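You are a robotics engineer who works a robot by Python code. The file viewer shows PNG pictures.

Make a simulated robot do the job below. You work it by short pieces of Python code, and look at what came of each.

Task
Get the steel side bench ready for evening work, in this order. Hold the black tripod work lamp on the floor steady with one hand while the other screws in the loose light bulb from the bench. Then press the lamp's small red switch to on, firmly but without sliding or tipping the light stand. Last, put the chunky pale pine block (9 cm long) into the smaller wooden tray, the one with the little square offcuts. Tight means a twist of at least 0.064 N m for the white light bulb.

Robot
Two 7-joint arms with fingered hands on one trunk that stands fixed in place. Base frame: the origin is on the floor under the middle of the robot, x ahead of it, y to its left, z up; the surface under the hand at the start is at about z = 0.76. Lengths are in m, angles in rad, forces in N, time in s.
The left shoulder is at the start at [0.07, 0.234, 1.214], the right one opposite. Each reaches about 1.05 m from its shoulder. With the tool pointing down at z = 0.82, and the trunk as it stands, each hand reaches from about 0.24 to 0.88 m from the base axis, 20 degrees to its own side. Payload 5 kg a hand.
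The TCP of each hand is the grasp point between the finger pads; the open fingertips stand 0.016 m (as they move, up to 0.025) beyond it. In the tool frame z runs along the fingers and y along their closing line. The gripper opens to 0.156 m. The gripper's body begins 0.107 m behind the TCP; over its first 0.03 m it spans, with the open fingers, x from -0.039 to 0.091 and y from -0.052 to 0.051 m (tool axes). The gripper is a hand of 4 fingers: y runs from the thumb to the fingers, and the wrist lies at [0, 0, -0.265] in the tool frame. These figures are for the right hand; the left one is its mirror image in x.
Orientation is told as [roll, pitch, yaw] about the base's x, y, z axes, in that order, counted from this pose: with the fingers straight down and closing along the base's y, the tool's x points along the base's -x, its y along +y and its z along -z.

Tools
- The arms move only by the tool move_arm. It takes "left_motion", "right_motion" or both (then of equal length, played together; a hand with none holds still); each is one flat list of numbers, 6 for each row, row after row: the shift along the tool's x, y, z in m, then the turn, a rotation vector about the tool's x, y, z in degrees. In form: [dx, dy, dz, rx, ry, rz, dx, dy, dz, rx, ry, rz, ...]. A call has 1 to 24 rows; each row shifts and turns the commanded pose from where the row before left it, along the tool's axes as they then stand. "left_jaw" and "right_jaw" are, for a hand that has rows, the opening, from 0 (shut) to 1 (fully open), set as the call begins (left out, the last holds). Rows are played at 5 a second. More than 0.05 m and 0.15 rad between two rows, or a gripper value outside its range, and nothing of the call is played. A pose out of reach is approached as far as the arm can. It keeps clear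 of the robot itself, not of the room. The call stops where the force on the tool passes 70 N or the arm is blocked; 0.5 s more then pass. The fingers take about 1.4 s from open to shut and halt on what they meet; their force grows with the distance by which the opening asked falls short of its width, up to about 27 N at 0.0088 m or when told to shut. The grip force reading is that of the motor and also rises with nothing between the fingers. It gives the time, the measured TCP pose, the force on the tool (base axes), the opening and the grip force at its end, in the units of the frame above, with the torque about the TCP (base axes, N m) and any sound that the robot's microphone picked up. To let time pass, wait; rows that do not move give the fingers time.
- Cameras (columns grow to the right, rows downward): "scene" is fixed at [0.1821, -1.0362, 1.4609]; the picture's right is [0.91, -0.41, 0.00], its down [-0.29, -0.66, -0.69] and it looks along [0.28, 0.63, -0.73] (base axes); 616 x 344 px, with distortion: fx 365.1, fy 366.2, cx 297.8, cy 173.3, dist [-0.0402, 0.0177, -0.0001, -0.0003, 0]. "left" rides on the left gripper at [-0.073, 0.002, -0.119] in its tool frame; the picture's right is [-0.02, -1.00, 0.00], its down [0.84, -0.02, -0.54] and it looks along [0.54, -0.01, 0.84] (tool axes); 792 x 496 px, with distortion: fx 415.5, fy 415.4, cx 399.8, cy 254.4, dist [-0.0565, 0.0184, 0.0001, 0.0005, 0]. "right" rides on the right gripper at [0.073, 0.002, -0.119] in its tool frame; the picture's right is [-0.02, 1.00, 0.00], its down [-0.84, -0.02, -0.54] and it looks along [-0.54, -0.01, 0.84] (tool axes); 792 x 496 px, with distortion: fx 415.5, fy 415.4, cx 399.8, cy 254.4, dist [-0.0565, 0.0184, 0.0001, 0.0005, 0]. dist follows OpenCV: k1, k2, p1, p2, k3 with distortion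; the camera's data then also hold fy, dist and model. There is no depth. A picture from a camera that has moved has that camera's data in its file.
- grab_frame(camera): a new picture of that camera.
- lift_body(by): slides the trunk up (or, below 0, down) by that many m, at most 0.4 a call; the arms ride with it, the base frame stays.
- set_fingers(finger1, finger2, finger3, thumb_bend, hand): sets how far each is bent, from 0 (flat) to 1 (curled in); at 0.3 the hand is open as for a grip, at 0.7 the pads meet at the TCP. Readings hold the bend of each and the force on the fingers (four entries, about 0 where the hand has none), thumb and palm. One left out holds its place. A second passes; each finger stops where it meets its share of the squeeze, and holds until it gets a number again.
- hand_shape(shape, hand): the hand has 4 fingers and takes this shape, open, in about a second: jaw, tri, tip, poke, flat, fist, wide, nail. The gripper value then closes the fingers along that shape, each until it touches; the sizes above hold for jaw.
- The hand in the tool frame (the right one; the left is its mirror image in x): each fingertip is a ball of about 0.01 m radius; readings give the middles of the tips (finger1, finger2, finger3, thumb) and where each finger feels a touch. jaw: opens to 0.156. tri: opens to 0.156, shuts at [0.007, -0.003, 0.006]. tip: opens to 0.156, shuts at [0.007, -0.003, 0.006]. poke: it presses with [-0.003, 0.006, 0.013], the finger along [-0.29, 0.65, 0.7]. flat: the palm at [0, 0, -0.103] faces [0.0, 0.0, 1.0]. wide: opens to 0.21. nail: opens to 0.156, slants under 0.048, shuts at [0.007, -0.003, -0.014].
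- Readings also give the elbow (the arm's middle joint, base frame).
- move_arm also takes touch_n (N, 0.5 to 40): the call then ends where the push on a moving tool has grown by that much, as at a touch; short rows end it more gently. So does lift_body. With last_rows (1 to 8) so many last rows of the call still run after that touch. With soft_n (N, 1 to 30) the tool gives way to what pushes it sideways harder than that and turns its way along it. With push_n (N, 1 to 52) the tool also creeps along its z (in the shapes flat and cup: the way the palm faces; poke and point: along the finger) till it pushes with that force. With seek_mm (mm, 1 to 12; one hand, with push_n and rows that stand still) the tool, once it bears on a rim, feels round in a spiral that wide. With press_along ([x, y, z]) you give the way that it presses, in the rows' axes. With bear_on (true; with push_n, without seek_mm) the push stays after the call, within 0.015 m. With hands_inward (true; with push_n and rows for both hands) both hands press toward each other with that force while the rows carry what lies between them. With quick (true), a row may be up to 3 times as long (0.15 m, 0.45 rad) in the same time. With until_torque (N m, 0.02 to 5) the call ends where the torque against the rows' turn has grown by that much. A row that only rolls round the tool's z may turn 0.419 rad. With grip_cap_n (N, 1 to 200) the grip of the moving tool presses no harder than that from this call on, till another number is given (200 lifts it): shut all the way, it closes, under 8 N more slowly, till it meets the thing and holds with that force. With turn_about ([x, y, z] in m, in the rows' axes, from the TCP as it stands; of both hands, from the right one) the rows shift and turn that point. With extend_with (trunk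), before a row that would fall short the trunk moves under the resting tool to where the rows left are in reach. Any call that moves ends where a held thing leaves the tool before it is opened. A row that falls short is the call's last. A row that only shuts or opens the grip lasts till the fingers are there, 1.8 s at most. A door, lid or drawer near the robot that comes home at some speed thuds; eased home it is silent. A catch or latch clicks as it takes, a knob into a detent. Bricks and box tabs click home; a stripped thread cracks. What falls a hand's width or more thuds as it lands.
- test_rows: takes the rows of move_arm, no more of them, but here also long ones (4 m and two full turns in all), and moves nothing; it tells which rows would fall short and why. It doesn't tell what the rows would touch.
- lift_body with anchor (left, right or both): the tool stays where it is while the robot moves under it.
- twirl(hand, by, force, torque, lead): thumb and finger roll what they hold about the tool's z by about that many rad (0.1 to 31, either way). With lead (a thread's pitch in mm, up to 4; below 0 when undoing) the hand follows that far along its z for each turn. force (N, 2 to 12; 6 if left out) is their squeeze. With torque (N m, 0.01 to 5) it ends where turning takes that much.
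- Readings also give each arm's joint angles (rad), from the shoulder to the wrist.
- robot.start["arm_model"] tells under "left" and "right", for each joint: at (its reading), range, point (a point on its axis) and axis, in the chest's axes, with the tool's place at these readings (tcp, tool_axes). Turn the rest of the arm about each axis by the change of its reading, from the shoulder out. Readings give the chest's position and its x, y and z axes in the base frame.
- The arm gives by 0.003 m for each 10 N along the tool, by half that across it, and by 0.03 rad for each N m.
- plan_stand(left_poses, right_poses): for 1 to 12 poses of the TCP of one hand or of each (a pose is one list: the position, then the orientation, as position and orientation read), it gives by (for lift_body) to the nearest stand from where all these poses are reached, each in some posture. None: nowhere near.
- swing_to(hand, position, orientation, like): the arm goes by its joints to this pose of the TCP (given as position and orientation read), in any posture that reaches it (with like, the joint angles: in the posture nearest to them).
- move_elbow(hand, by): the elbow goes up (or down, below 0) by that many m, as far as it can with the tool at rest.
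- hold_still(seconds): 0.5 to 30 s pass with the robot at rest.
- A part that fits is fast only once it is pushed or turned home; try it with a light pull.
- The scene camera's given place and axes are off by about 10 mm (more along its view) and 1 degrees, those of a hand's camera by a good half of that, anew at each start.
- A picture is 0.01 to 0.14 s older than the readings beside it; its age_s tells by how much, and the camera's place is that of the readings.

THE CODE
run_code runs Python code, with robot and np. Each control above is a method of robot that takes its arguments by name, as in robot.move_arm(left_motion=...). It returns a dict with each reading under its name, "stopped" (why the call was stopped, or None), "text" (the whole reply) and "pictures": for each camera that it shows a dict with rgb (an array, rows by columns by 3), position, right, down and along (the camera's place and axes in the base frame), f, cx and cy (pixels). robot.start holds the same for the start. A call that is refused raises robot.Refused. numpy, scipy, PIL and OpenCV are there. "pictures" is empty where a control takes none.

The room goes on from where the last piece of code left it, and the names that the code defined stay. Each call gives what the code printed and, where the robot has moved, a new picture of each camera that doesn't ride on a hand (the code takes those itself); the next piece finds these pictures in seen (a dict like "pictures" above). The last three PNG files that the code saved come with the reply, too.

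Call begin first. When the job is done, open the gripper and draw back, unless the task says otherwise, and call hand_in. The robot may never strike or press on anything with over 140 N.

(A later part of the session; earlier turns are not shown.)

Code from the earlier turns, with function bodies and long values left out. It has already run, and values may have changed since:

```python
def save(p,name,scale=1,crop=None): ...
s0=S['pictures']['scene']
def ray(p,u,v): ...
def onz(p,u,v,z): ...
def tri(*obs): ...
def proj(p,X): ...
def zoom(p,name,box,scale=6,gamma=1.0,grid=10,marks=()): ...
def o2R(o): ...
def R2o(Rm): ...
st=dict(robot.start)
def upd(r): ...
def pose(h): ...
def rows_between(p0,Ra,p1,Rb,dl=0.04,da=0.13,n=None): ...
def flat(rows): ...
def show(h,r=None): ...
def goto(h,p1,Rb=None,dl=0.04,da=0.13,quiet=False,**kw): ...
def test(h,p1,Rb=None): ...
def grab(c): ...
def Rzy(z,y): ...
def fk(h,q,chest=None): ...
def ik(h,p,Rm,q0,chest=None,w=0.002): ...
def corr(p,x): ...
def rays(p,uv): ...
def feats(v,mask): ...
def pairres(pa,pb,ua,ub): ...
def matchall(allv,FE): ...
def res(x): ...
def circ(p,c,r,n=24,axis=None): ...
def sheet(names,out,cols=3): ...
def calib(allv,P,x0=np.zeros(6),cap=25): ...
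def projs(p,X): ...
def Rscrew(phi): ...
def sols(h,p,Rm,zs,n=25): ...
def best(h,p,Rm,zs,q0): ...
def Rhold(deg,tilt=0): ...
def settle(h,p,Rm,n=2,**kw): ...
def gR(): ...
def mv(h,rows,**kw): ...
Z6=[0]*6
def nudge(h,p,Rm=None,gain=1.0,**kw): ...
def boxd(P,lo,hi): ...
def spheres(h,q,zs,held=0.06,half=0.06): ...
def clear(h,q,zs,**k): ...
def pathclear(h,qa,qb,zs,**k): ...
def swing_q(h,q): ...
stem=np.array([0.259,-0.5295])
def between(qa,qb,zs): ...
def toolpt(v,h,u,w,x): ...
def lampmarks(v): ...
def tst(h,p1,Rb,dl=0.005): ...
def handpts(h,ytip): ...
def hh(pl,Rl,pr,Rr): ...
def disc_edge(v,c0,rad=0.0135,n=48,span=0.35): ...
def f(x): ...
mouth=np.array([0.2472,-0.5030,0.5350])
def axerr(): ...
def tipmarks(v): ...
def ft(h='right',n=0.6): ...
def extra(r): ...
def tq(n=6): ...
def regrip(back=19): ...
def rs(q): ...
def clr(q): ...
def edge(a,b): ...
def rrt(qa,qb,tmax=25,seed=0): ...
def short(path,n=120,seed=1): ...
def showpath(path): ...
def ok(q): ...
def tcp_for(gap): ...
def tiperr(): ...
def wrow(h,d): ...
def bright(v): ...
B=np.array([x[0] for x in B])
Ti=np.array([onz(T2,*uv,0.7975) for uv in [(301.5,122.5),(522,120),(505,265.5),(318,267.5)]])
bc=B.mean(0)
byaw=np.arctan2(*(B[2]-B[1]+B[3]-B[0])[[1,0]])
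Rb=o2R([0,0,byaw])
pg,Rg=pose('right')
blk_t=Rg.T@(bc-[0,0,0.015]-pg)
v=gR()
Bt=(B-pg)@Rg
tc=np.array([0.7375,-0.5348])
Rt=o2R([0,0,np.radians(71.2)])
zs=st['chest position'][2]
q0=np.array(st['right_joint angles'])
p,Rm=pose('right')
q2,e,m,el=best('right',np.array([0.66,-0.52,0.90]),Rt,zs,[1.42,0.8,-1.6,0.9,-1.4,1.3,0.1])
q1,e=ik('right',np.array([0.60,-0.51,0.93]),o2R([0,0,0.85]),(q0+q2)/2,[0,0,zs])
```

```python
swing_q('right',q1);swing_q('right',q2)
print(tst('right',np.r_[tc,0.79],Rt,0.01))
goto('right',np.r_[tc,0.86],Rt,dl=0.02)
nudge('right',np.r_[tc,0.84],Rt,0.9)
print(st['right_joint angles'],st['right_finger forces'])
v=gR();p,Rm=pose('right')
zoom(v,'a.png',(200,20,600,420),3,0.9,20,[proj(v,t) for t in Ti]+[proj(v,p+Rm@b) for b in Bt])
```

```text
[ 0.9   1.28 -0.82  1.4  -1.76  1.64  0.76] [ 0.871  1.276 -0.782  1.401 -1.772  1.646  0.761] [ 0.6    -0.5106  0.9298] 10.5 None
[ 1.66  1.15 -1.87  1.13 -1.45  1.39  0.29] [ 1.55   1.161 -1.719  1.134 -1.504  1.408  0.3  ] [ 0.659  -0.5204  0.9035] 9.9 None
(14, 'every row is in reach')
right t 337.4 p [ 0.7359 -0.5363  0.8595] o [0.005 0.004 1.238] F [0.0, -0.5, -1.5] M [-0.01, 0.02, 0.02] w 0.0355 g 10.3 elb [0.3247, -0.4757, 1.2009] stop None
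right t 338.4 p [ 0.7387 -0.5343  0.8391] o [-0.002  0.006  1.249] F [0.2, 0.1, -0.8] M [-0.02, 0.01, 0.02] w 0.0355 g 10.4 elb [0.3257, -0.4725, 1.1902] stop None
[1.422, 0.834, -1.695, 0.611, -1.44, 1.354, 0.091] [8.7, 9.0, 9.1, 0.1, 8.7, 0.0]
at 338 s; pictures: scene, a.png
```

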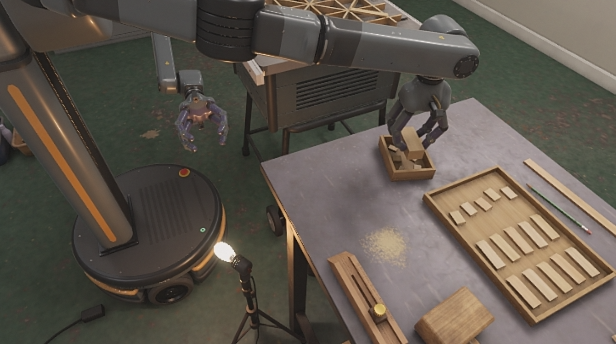

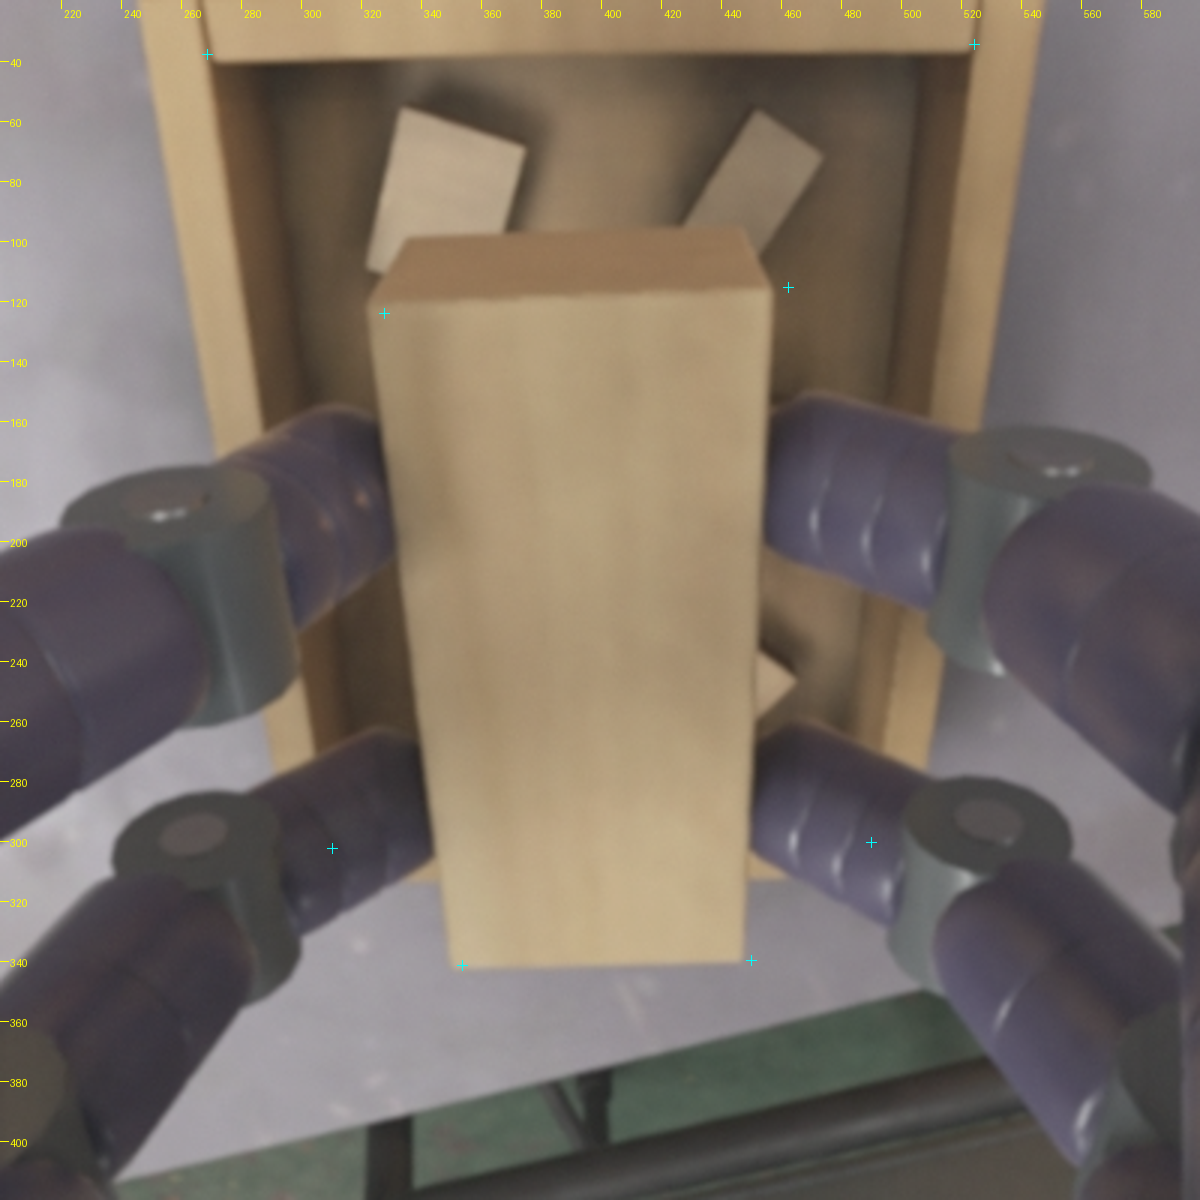

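```python
mv('right',[[0,0.001,0.01,0,0,0]]*2+[[0,0,0.008,0,0,0]]+[Z6]*3,touch_n=3)
v1=gR()
r=mv('right',[[0,0,0.001,0,0,0]]*22,touch_n=2.0)
upd(robot.hold_still(seconds=0.6));print(st['right_mean force'],st['right_finger forces'],st.get('right_touch'),st['right_position'])
v=gR()
zoom(v1,'/tmp/z/0.bmp',(220,40,580,420),2.2,0.9,20);zoom(v,'/tmp/z/1.bmp',(220,40,580,420),2.2,0.9,20);sheet(['/tmp/z/0.bmp','/tmp/z/1.bmp'],'a.png',2)
```

```text
right t 340.3 p [ 0.7376 -0.5337  0.813 ] o [-0.002  0.006  1.249] F [-0.7, 0.2, 0.0] M [0.01, -0.01, 0.0] w 0.0355 g 10.1 elb [0.33, -0.466, 1.177] stop None
right t 343.5 p [ 0.7375 -0.5337  0.8003] o [-0.002  0.007  1.249] F [0.8, 0.3, 0.8] M [0.03, 0.01, 0.0] w 0.0356 g 10.3 elb [0.3344, -0.4605, 1.1708] stop stopped in row 13 (right hand): the force on the tool changed by as much as was asked; the commanded pose now lies on the row's line, as far along as the tool got
[-0.08, 0.01, 0.37] [8.9, 9.1, 9.1, 0.1, 8.8, 0.0] [[0.0222, 0.0209, 0.006], [-0.0214, 0.0195, 0.0054], [-0.0217, -0.0202, 0.0058], [0.0217, -0.0196, 0.0059]] [0.7375, -0.5336, 0.8003]
at 344 s; pictures: scene, a.png
```

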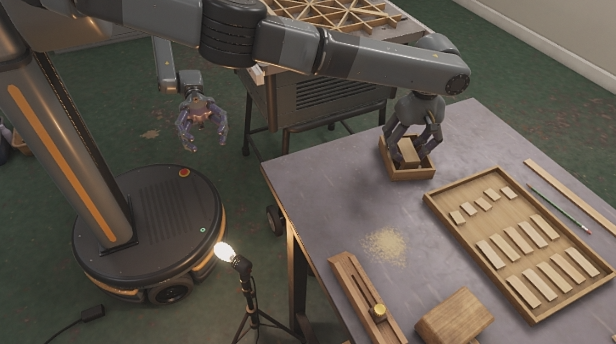

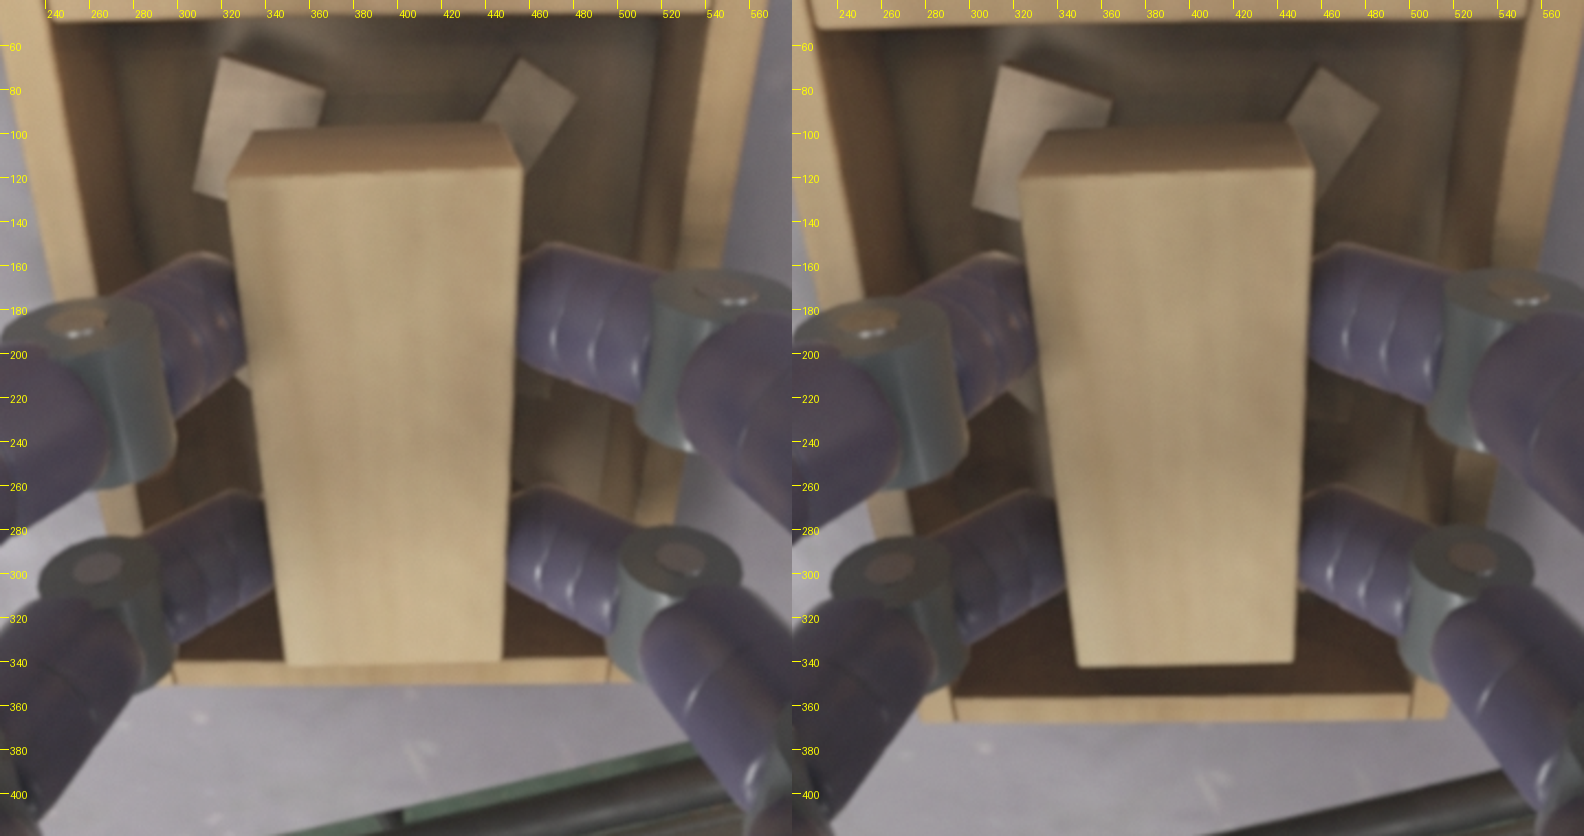

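```python
mv('right',[Z6]*5,right_jaw=0.283);print(st['right_finger forces'],st['right_fingertips'])
if max(st['right_finger forces'])>1.0:
    mv('right',[Z6]*4,right_jaw=0.305);print(st['right_finger forces'])
mv('right',[[0,0,-0.004,0,0,0]]*6,touch_n=3);print(st['right_finger forces'])
mv('right',[[0,0,-0.015,0,0,0]]*3+[Z6]*2,right_jaw=0.7)
v=gR();zoom(v,'a.png',(200,0,600,400),2.5,0.9,20,[proj(v,t) for t in Ti])
```

```text
right t 345.9 p [ 0.7376 -0.5337  0.8   ] o [-0.002  0.006  1.249] F [0.3, 0.6, 0.0] M [-0.01, 0.0, 0.0] w 0.0422 g 0.1 elb [0.3344, -0.4605, 1.1708] stop None
[0.1, 0.1, 0.0, 0.0, 0.0, 0.0] [[0.0215, 0.0309, 0.0065], [-0.022, 0.0315, 0.0059], [-0.0219, -0.0308, 0.0053], [0.0222, -0.0302, 0.0066]]
right t 347.6 p [ 0.737  -0.5327  0.8254] o [-0.002  0.007  1.249] F [-0.4, -0.3, 0.3] M [-0.03, 0.0, 0.02] w 0.0422 g 0.1 elb [0.3255, -0.4667, 1.1855] stop None
[0.0, 0.0, 0.1, 0.0, 0.1, 0.0]
right t 348.8 p [ 0.737  -0.5313  0.869 ] o [-0.002  0.006  1.249] F [-0.1, 0.4, -0.6] M [0.05, 0.03, 0.04] w 0.1068 g 0.1 elb [0.3212, -0.4804, 1.1999] stop None
at 349 s; pictures: scene, a.png
```

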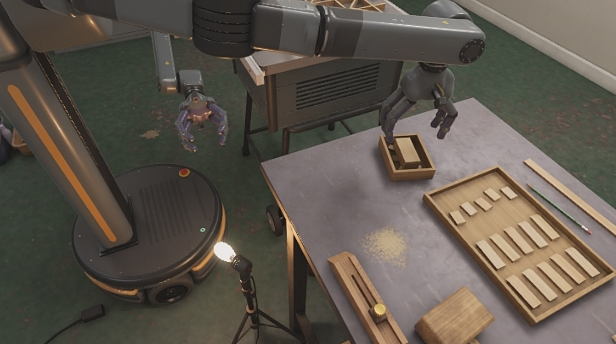

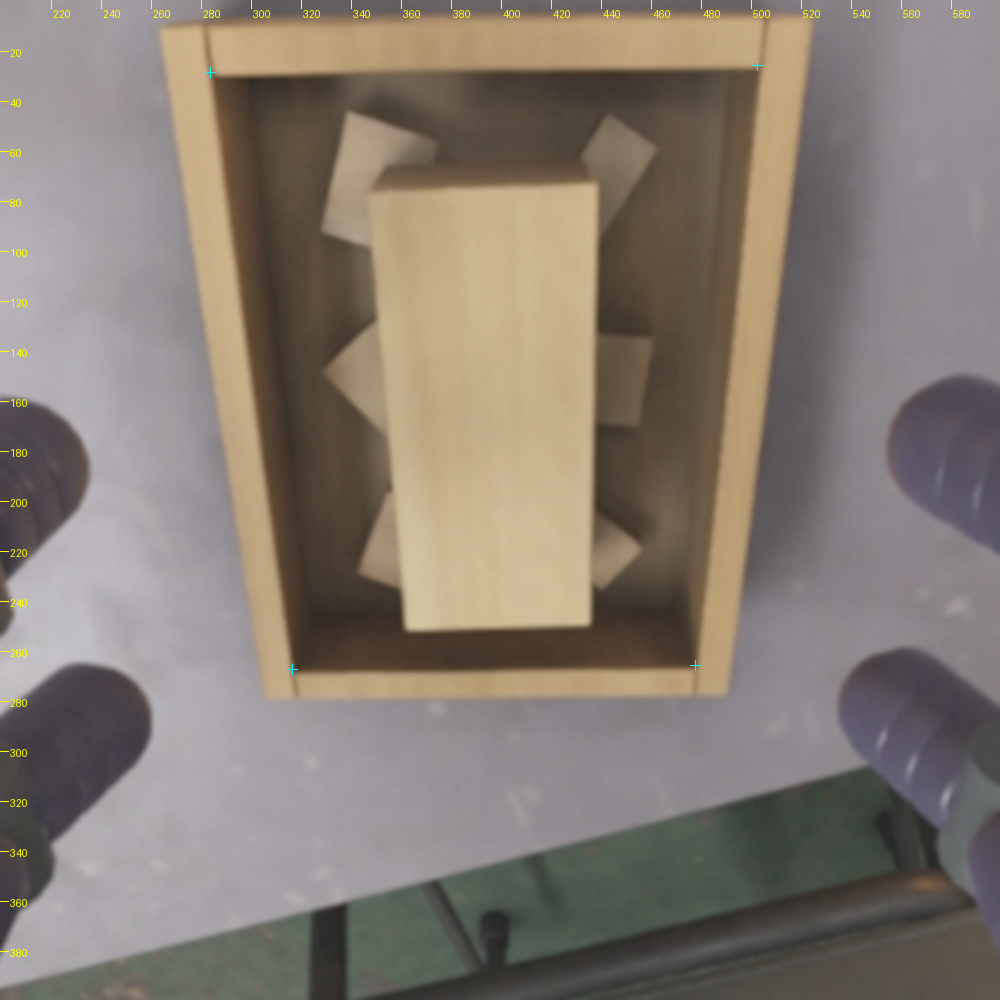

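```python
goto('right',[0.66,-0.53,0.95],o2R([0,0,1.25]),dl=0.03,right_jaw=1.0)
goto('right',[0.42,-0.56,1.0],o2R([0,0,1.4]),dl=0.03)
mv('left',[Z6]*4,left_jaw=1.0)
upd(robot.hold_still(seconds=3));show('left');show('right')
v=gR();s1=grab('scene')
mk=[proj(v,x) for x in [mouth,np.r_[stem,0.22],[0.0914,-0.6108,0.005],[0.2752,-0.3492,0.006]]]
zoom(v,'a.png',(0,0,792,496),1.5,0.7,50,mk)
zoom(s0,'/tmp/z/0.bmp',(190,90,616,344),2,0.8,0);zoom(s1,'/tmp/z/1.bmp',(190,90,616,344),2,0.8,0);sheet(['/tmp/z/0.bmp','/tmp/z/1.bmp'],'b.png',2)
```

```text
right t 350.1 p [ 0.6606 -0.5317  0.9501] o [-0.002 -0.003  1.251] F [-0.2, -0.1, -0.3] M [0.02, -0.01, -0.03] w 0.1553 g 0.0 elb [0.2348, -0.5446, 1.2331] stop None
right t 352.4 p [ 0.4214 -0.5611  1.0023] o [0.002 0.004 1.398] F [-0.7, 0.5, -0.5] M [-0.01, 0.02, 0.0] w 0.1552 g 0.0 elb [0.001, -0.5792, 1.2268] stop None
left t 354.4 p [ 0.2759 -0.2228  0.7523] o [-0.049  1.484  1.452] F [-0.4, 0.7, -0.4] M [0.02, -0.02, 0.0] w 0.1555 g 0.1 elb [0.2674, 0.4087, 0.9951] stop None
left t 357.4 p [ 0.2758 -0.2229  0.7523] o [-0.049  1.484  1.452] F [0.2, 0.5, -0.5] M [-0.04, 0.01, 0.0] w 0.1555 g 0.1 elb [0.2674, 0.4087, 0.9951] stop None
right t 357.4 p [ 0.4209 -0.5615  1.0025] o [0.004 0.004 1.398] F [0.0, 0.0, -0.1] M [-0.04, -0.02, 0.0] w 0.1552 g 0.1 elb [-0.001, -0.5785, 1.2239] stop None
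at 357 s; pictures: scene, a.png, b.png
```

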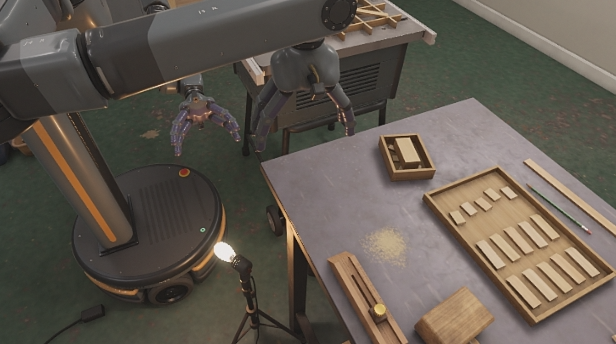

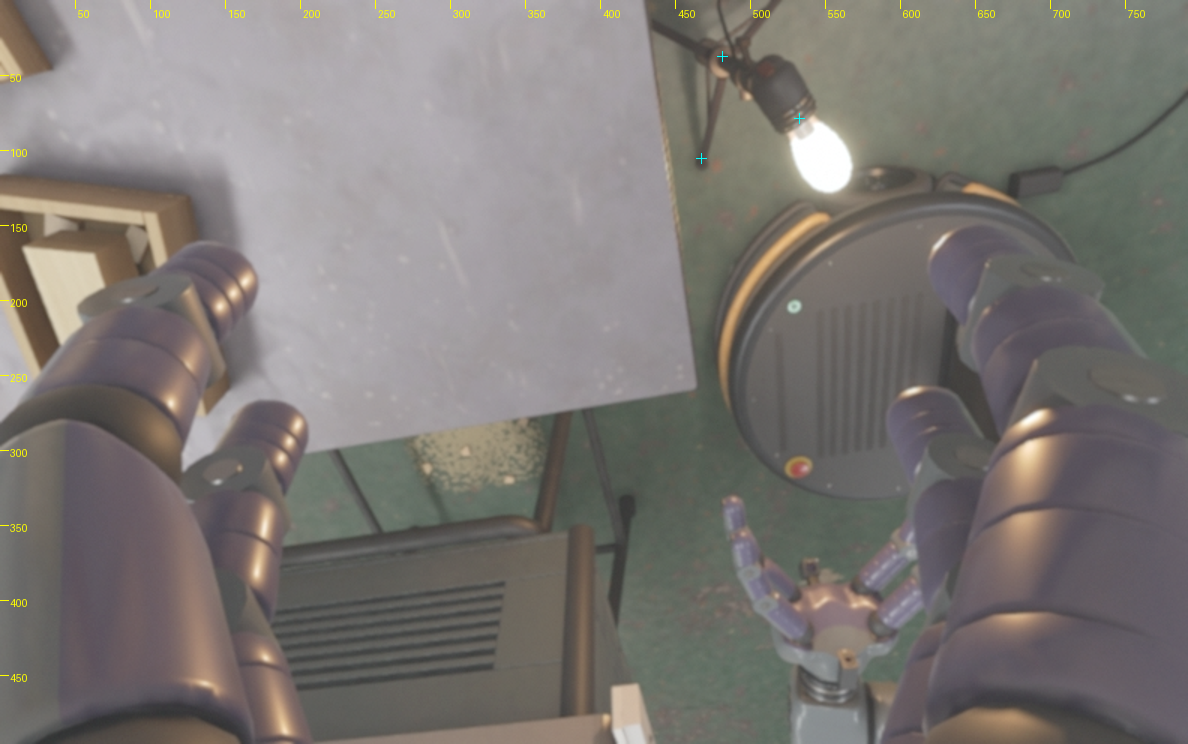

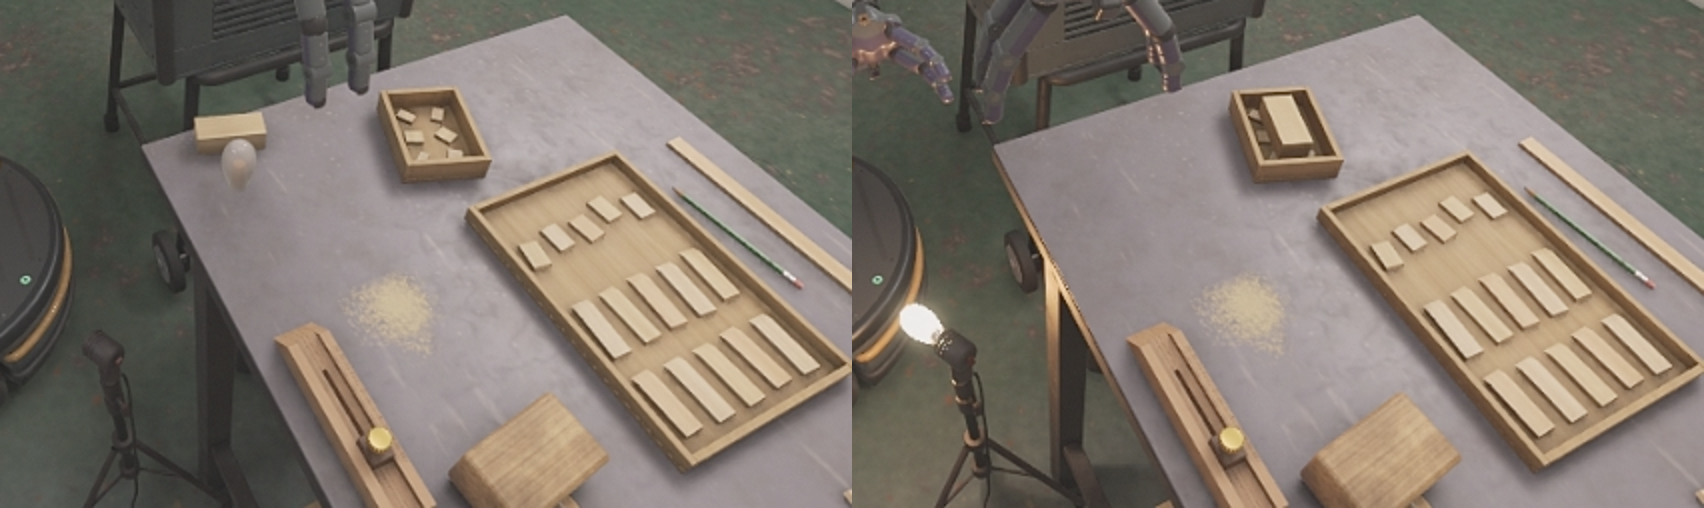

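Request:
hand_in()

```text
Handed in.
```

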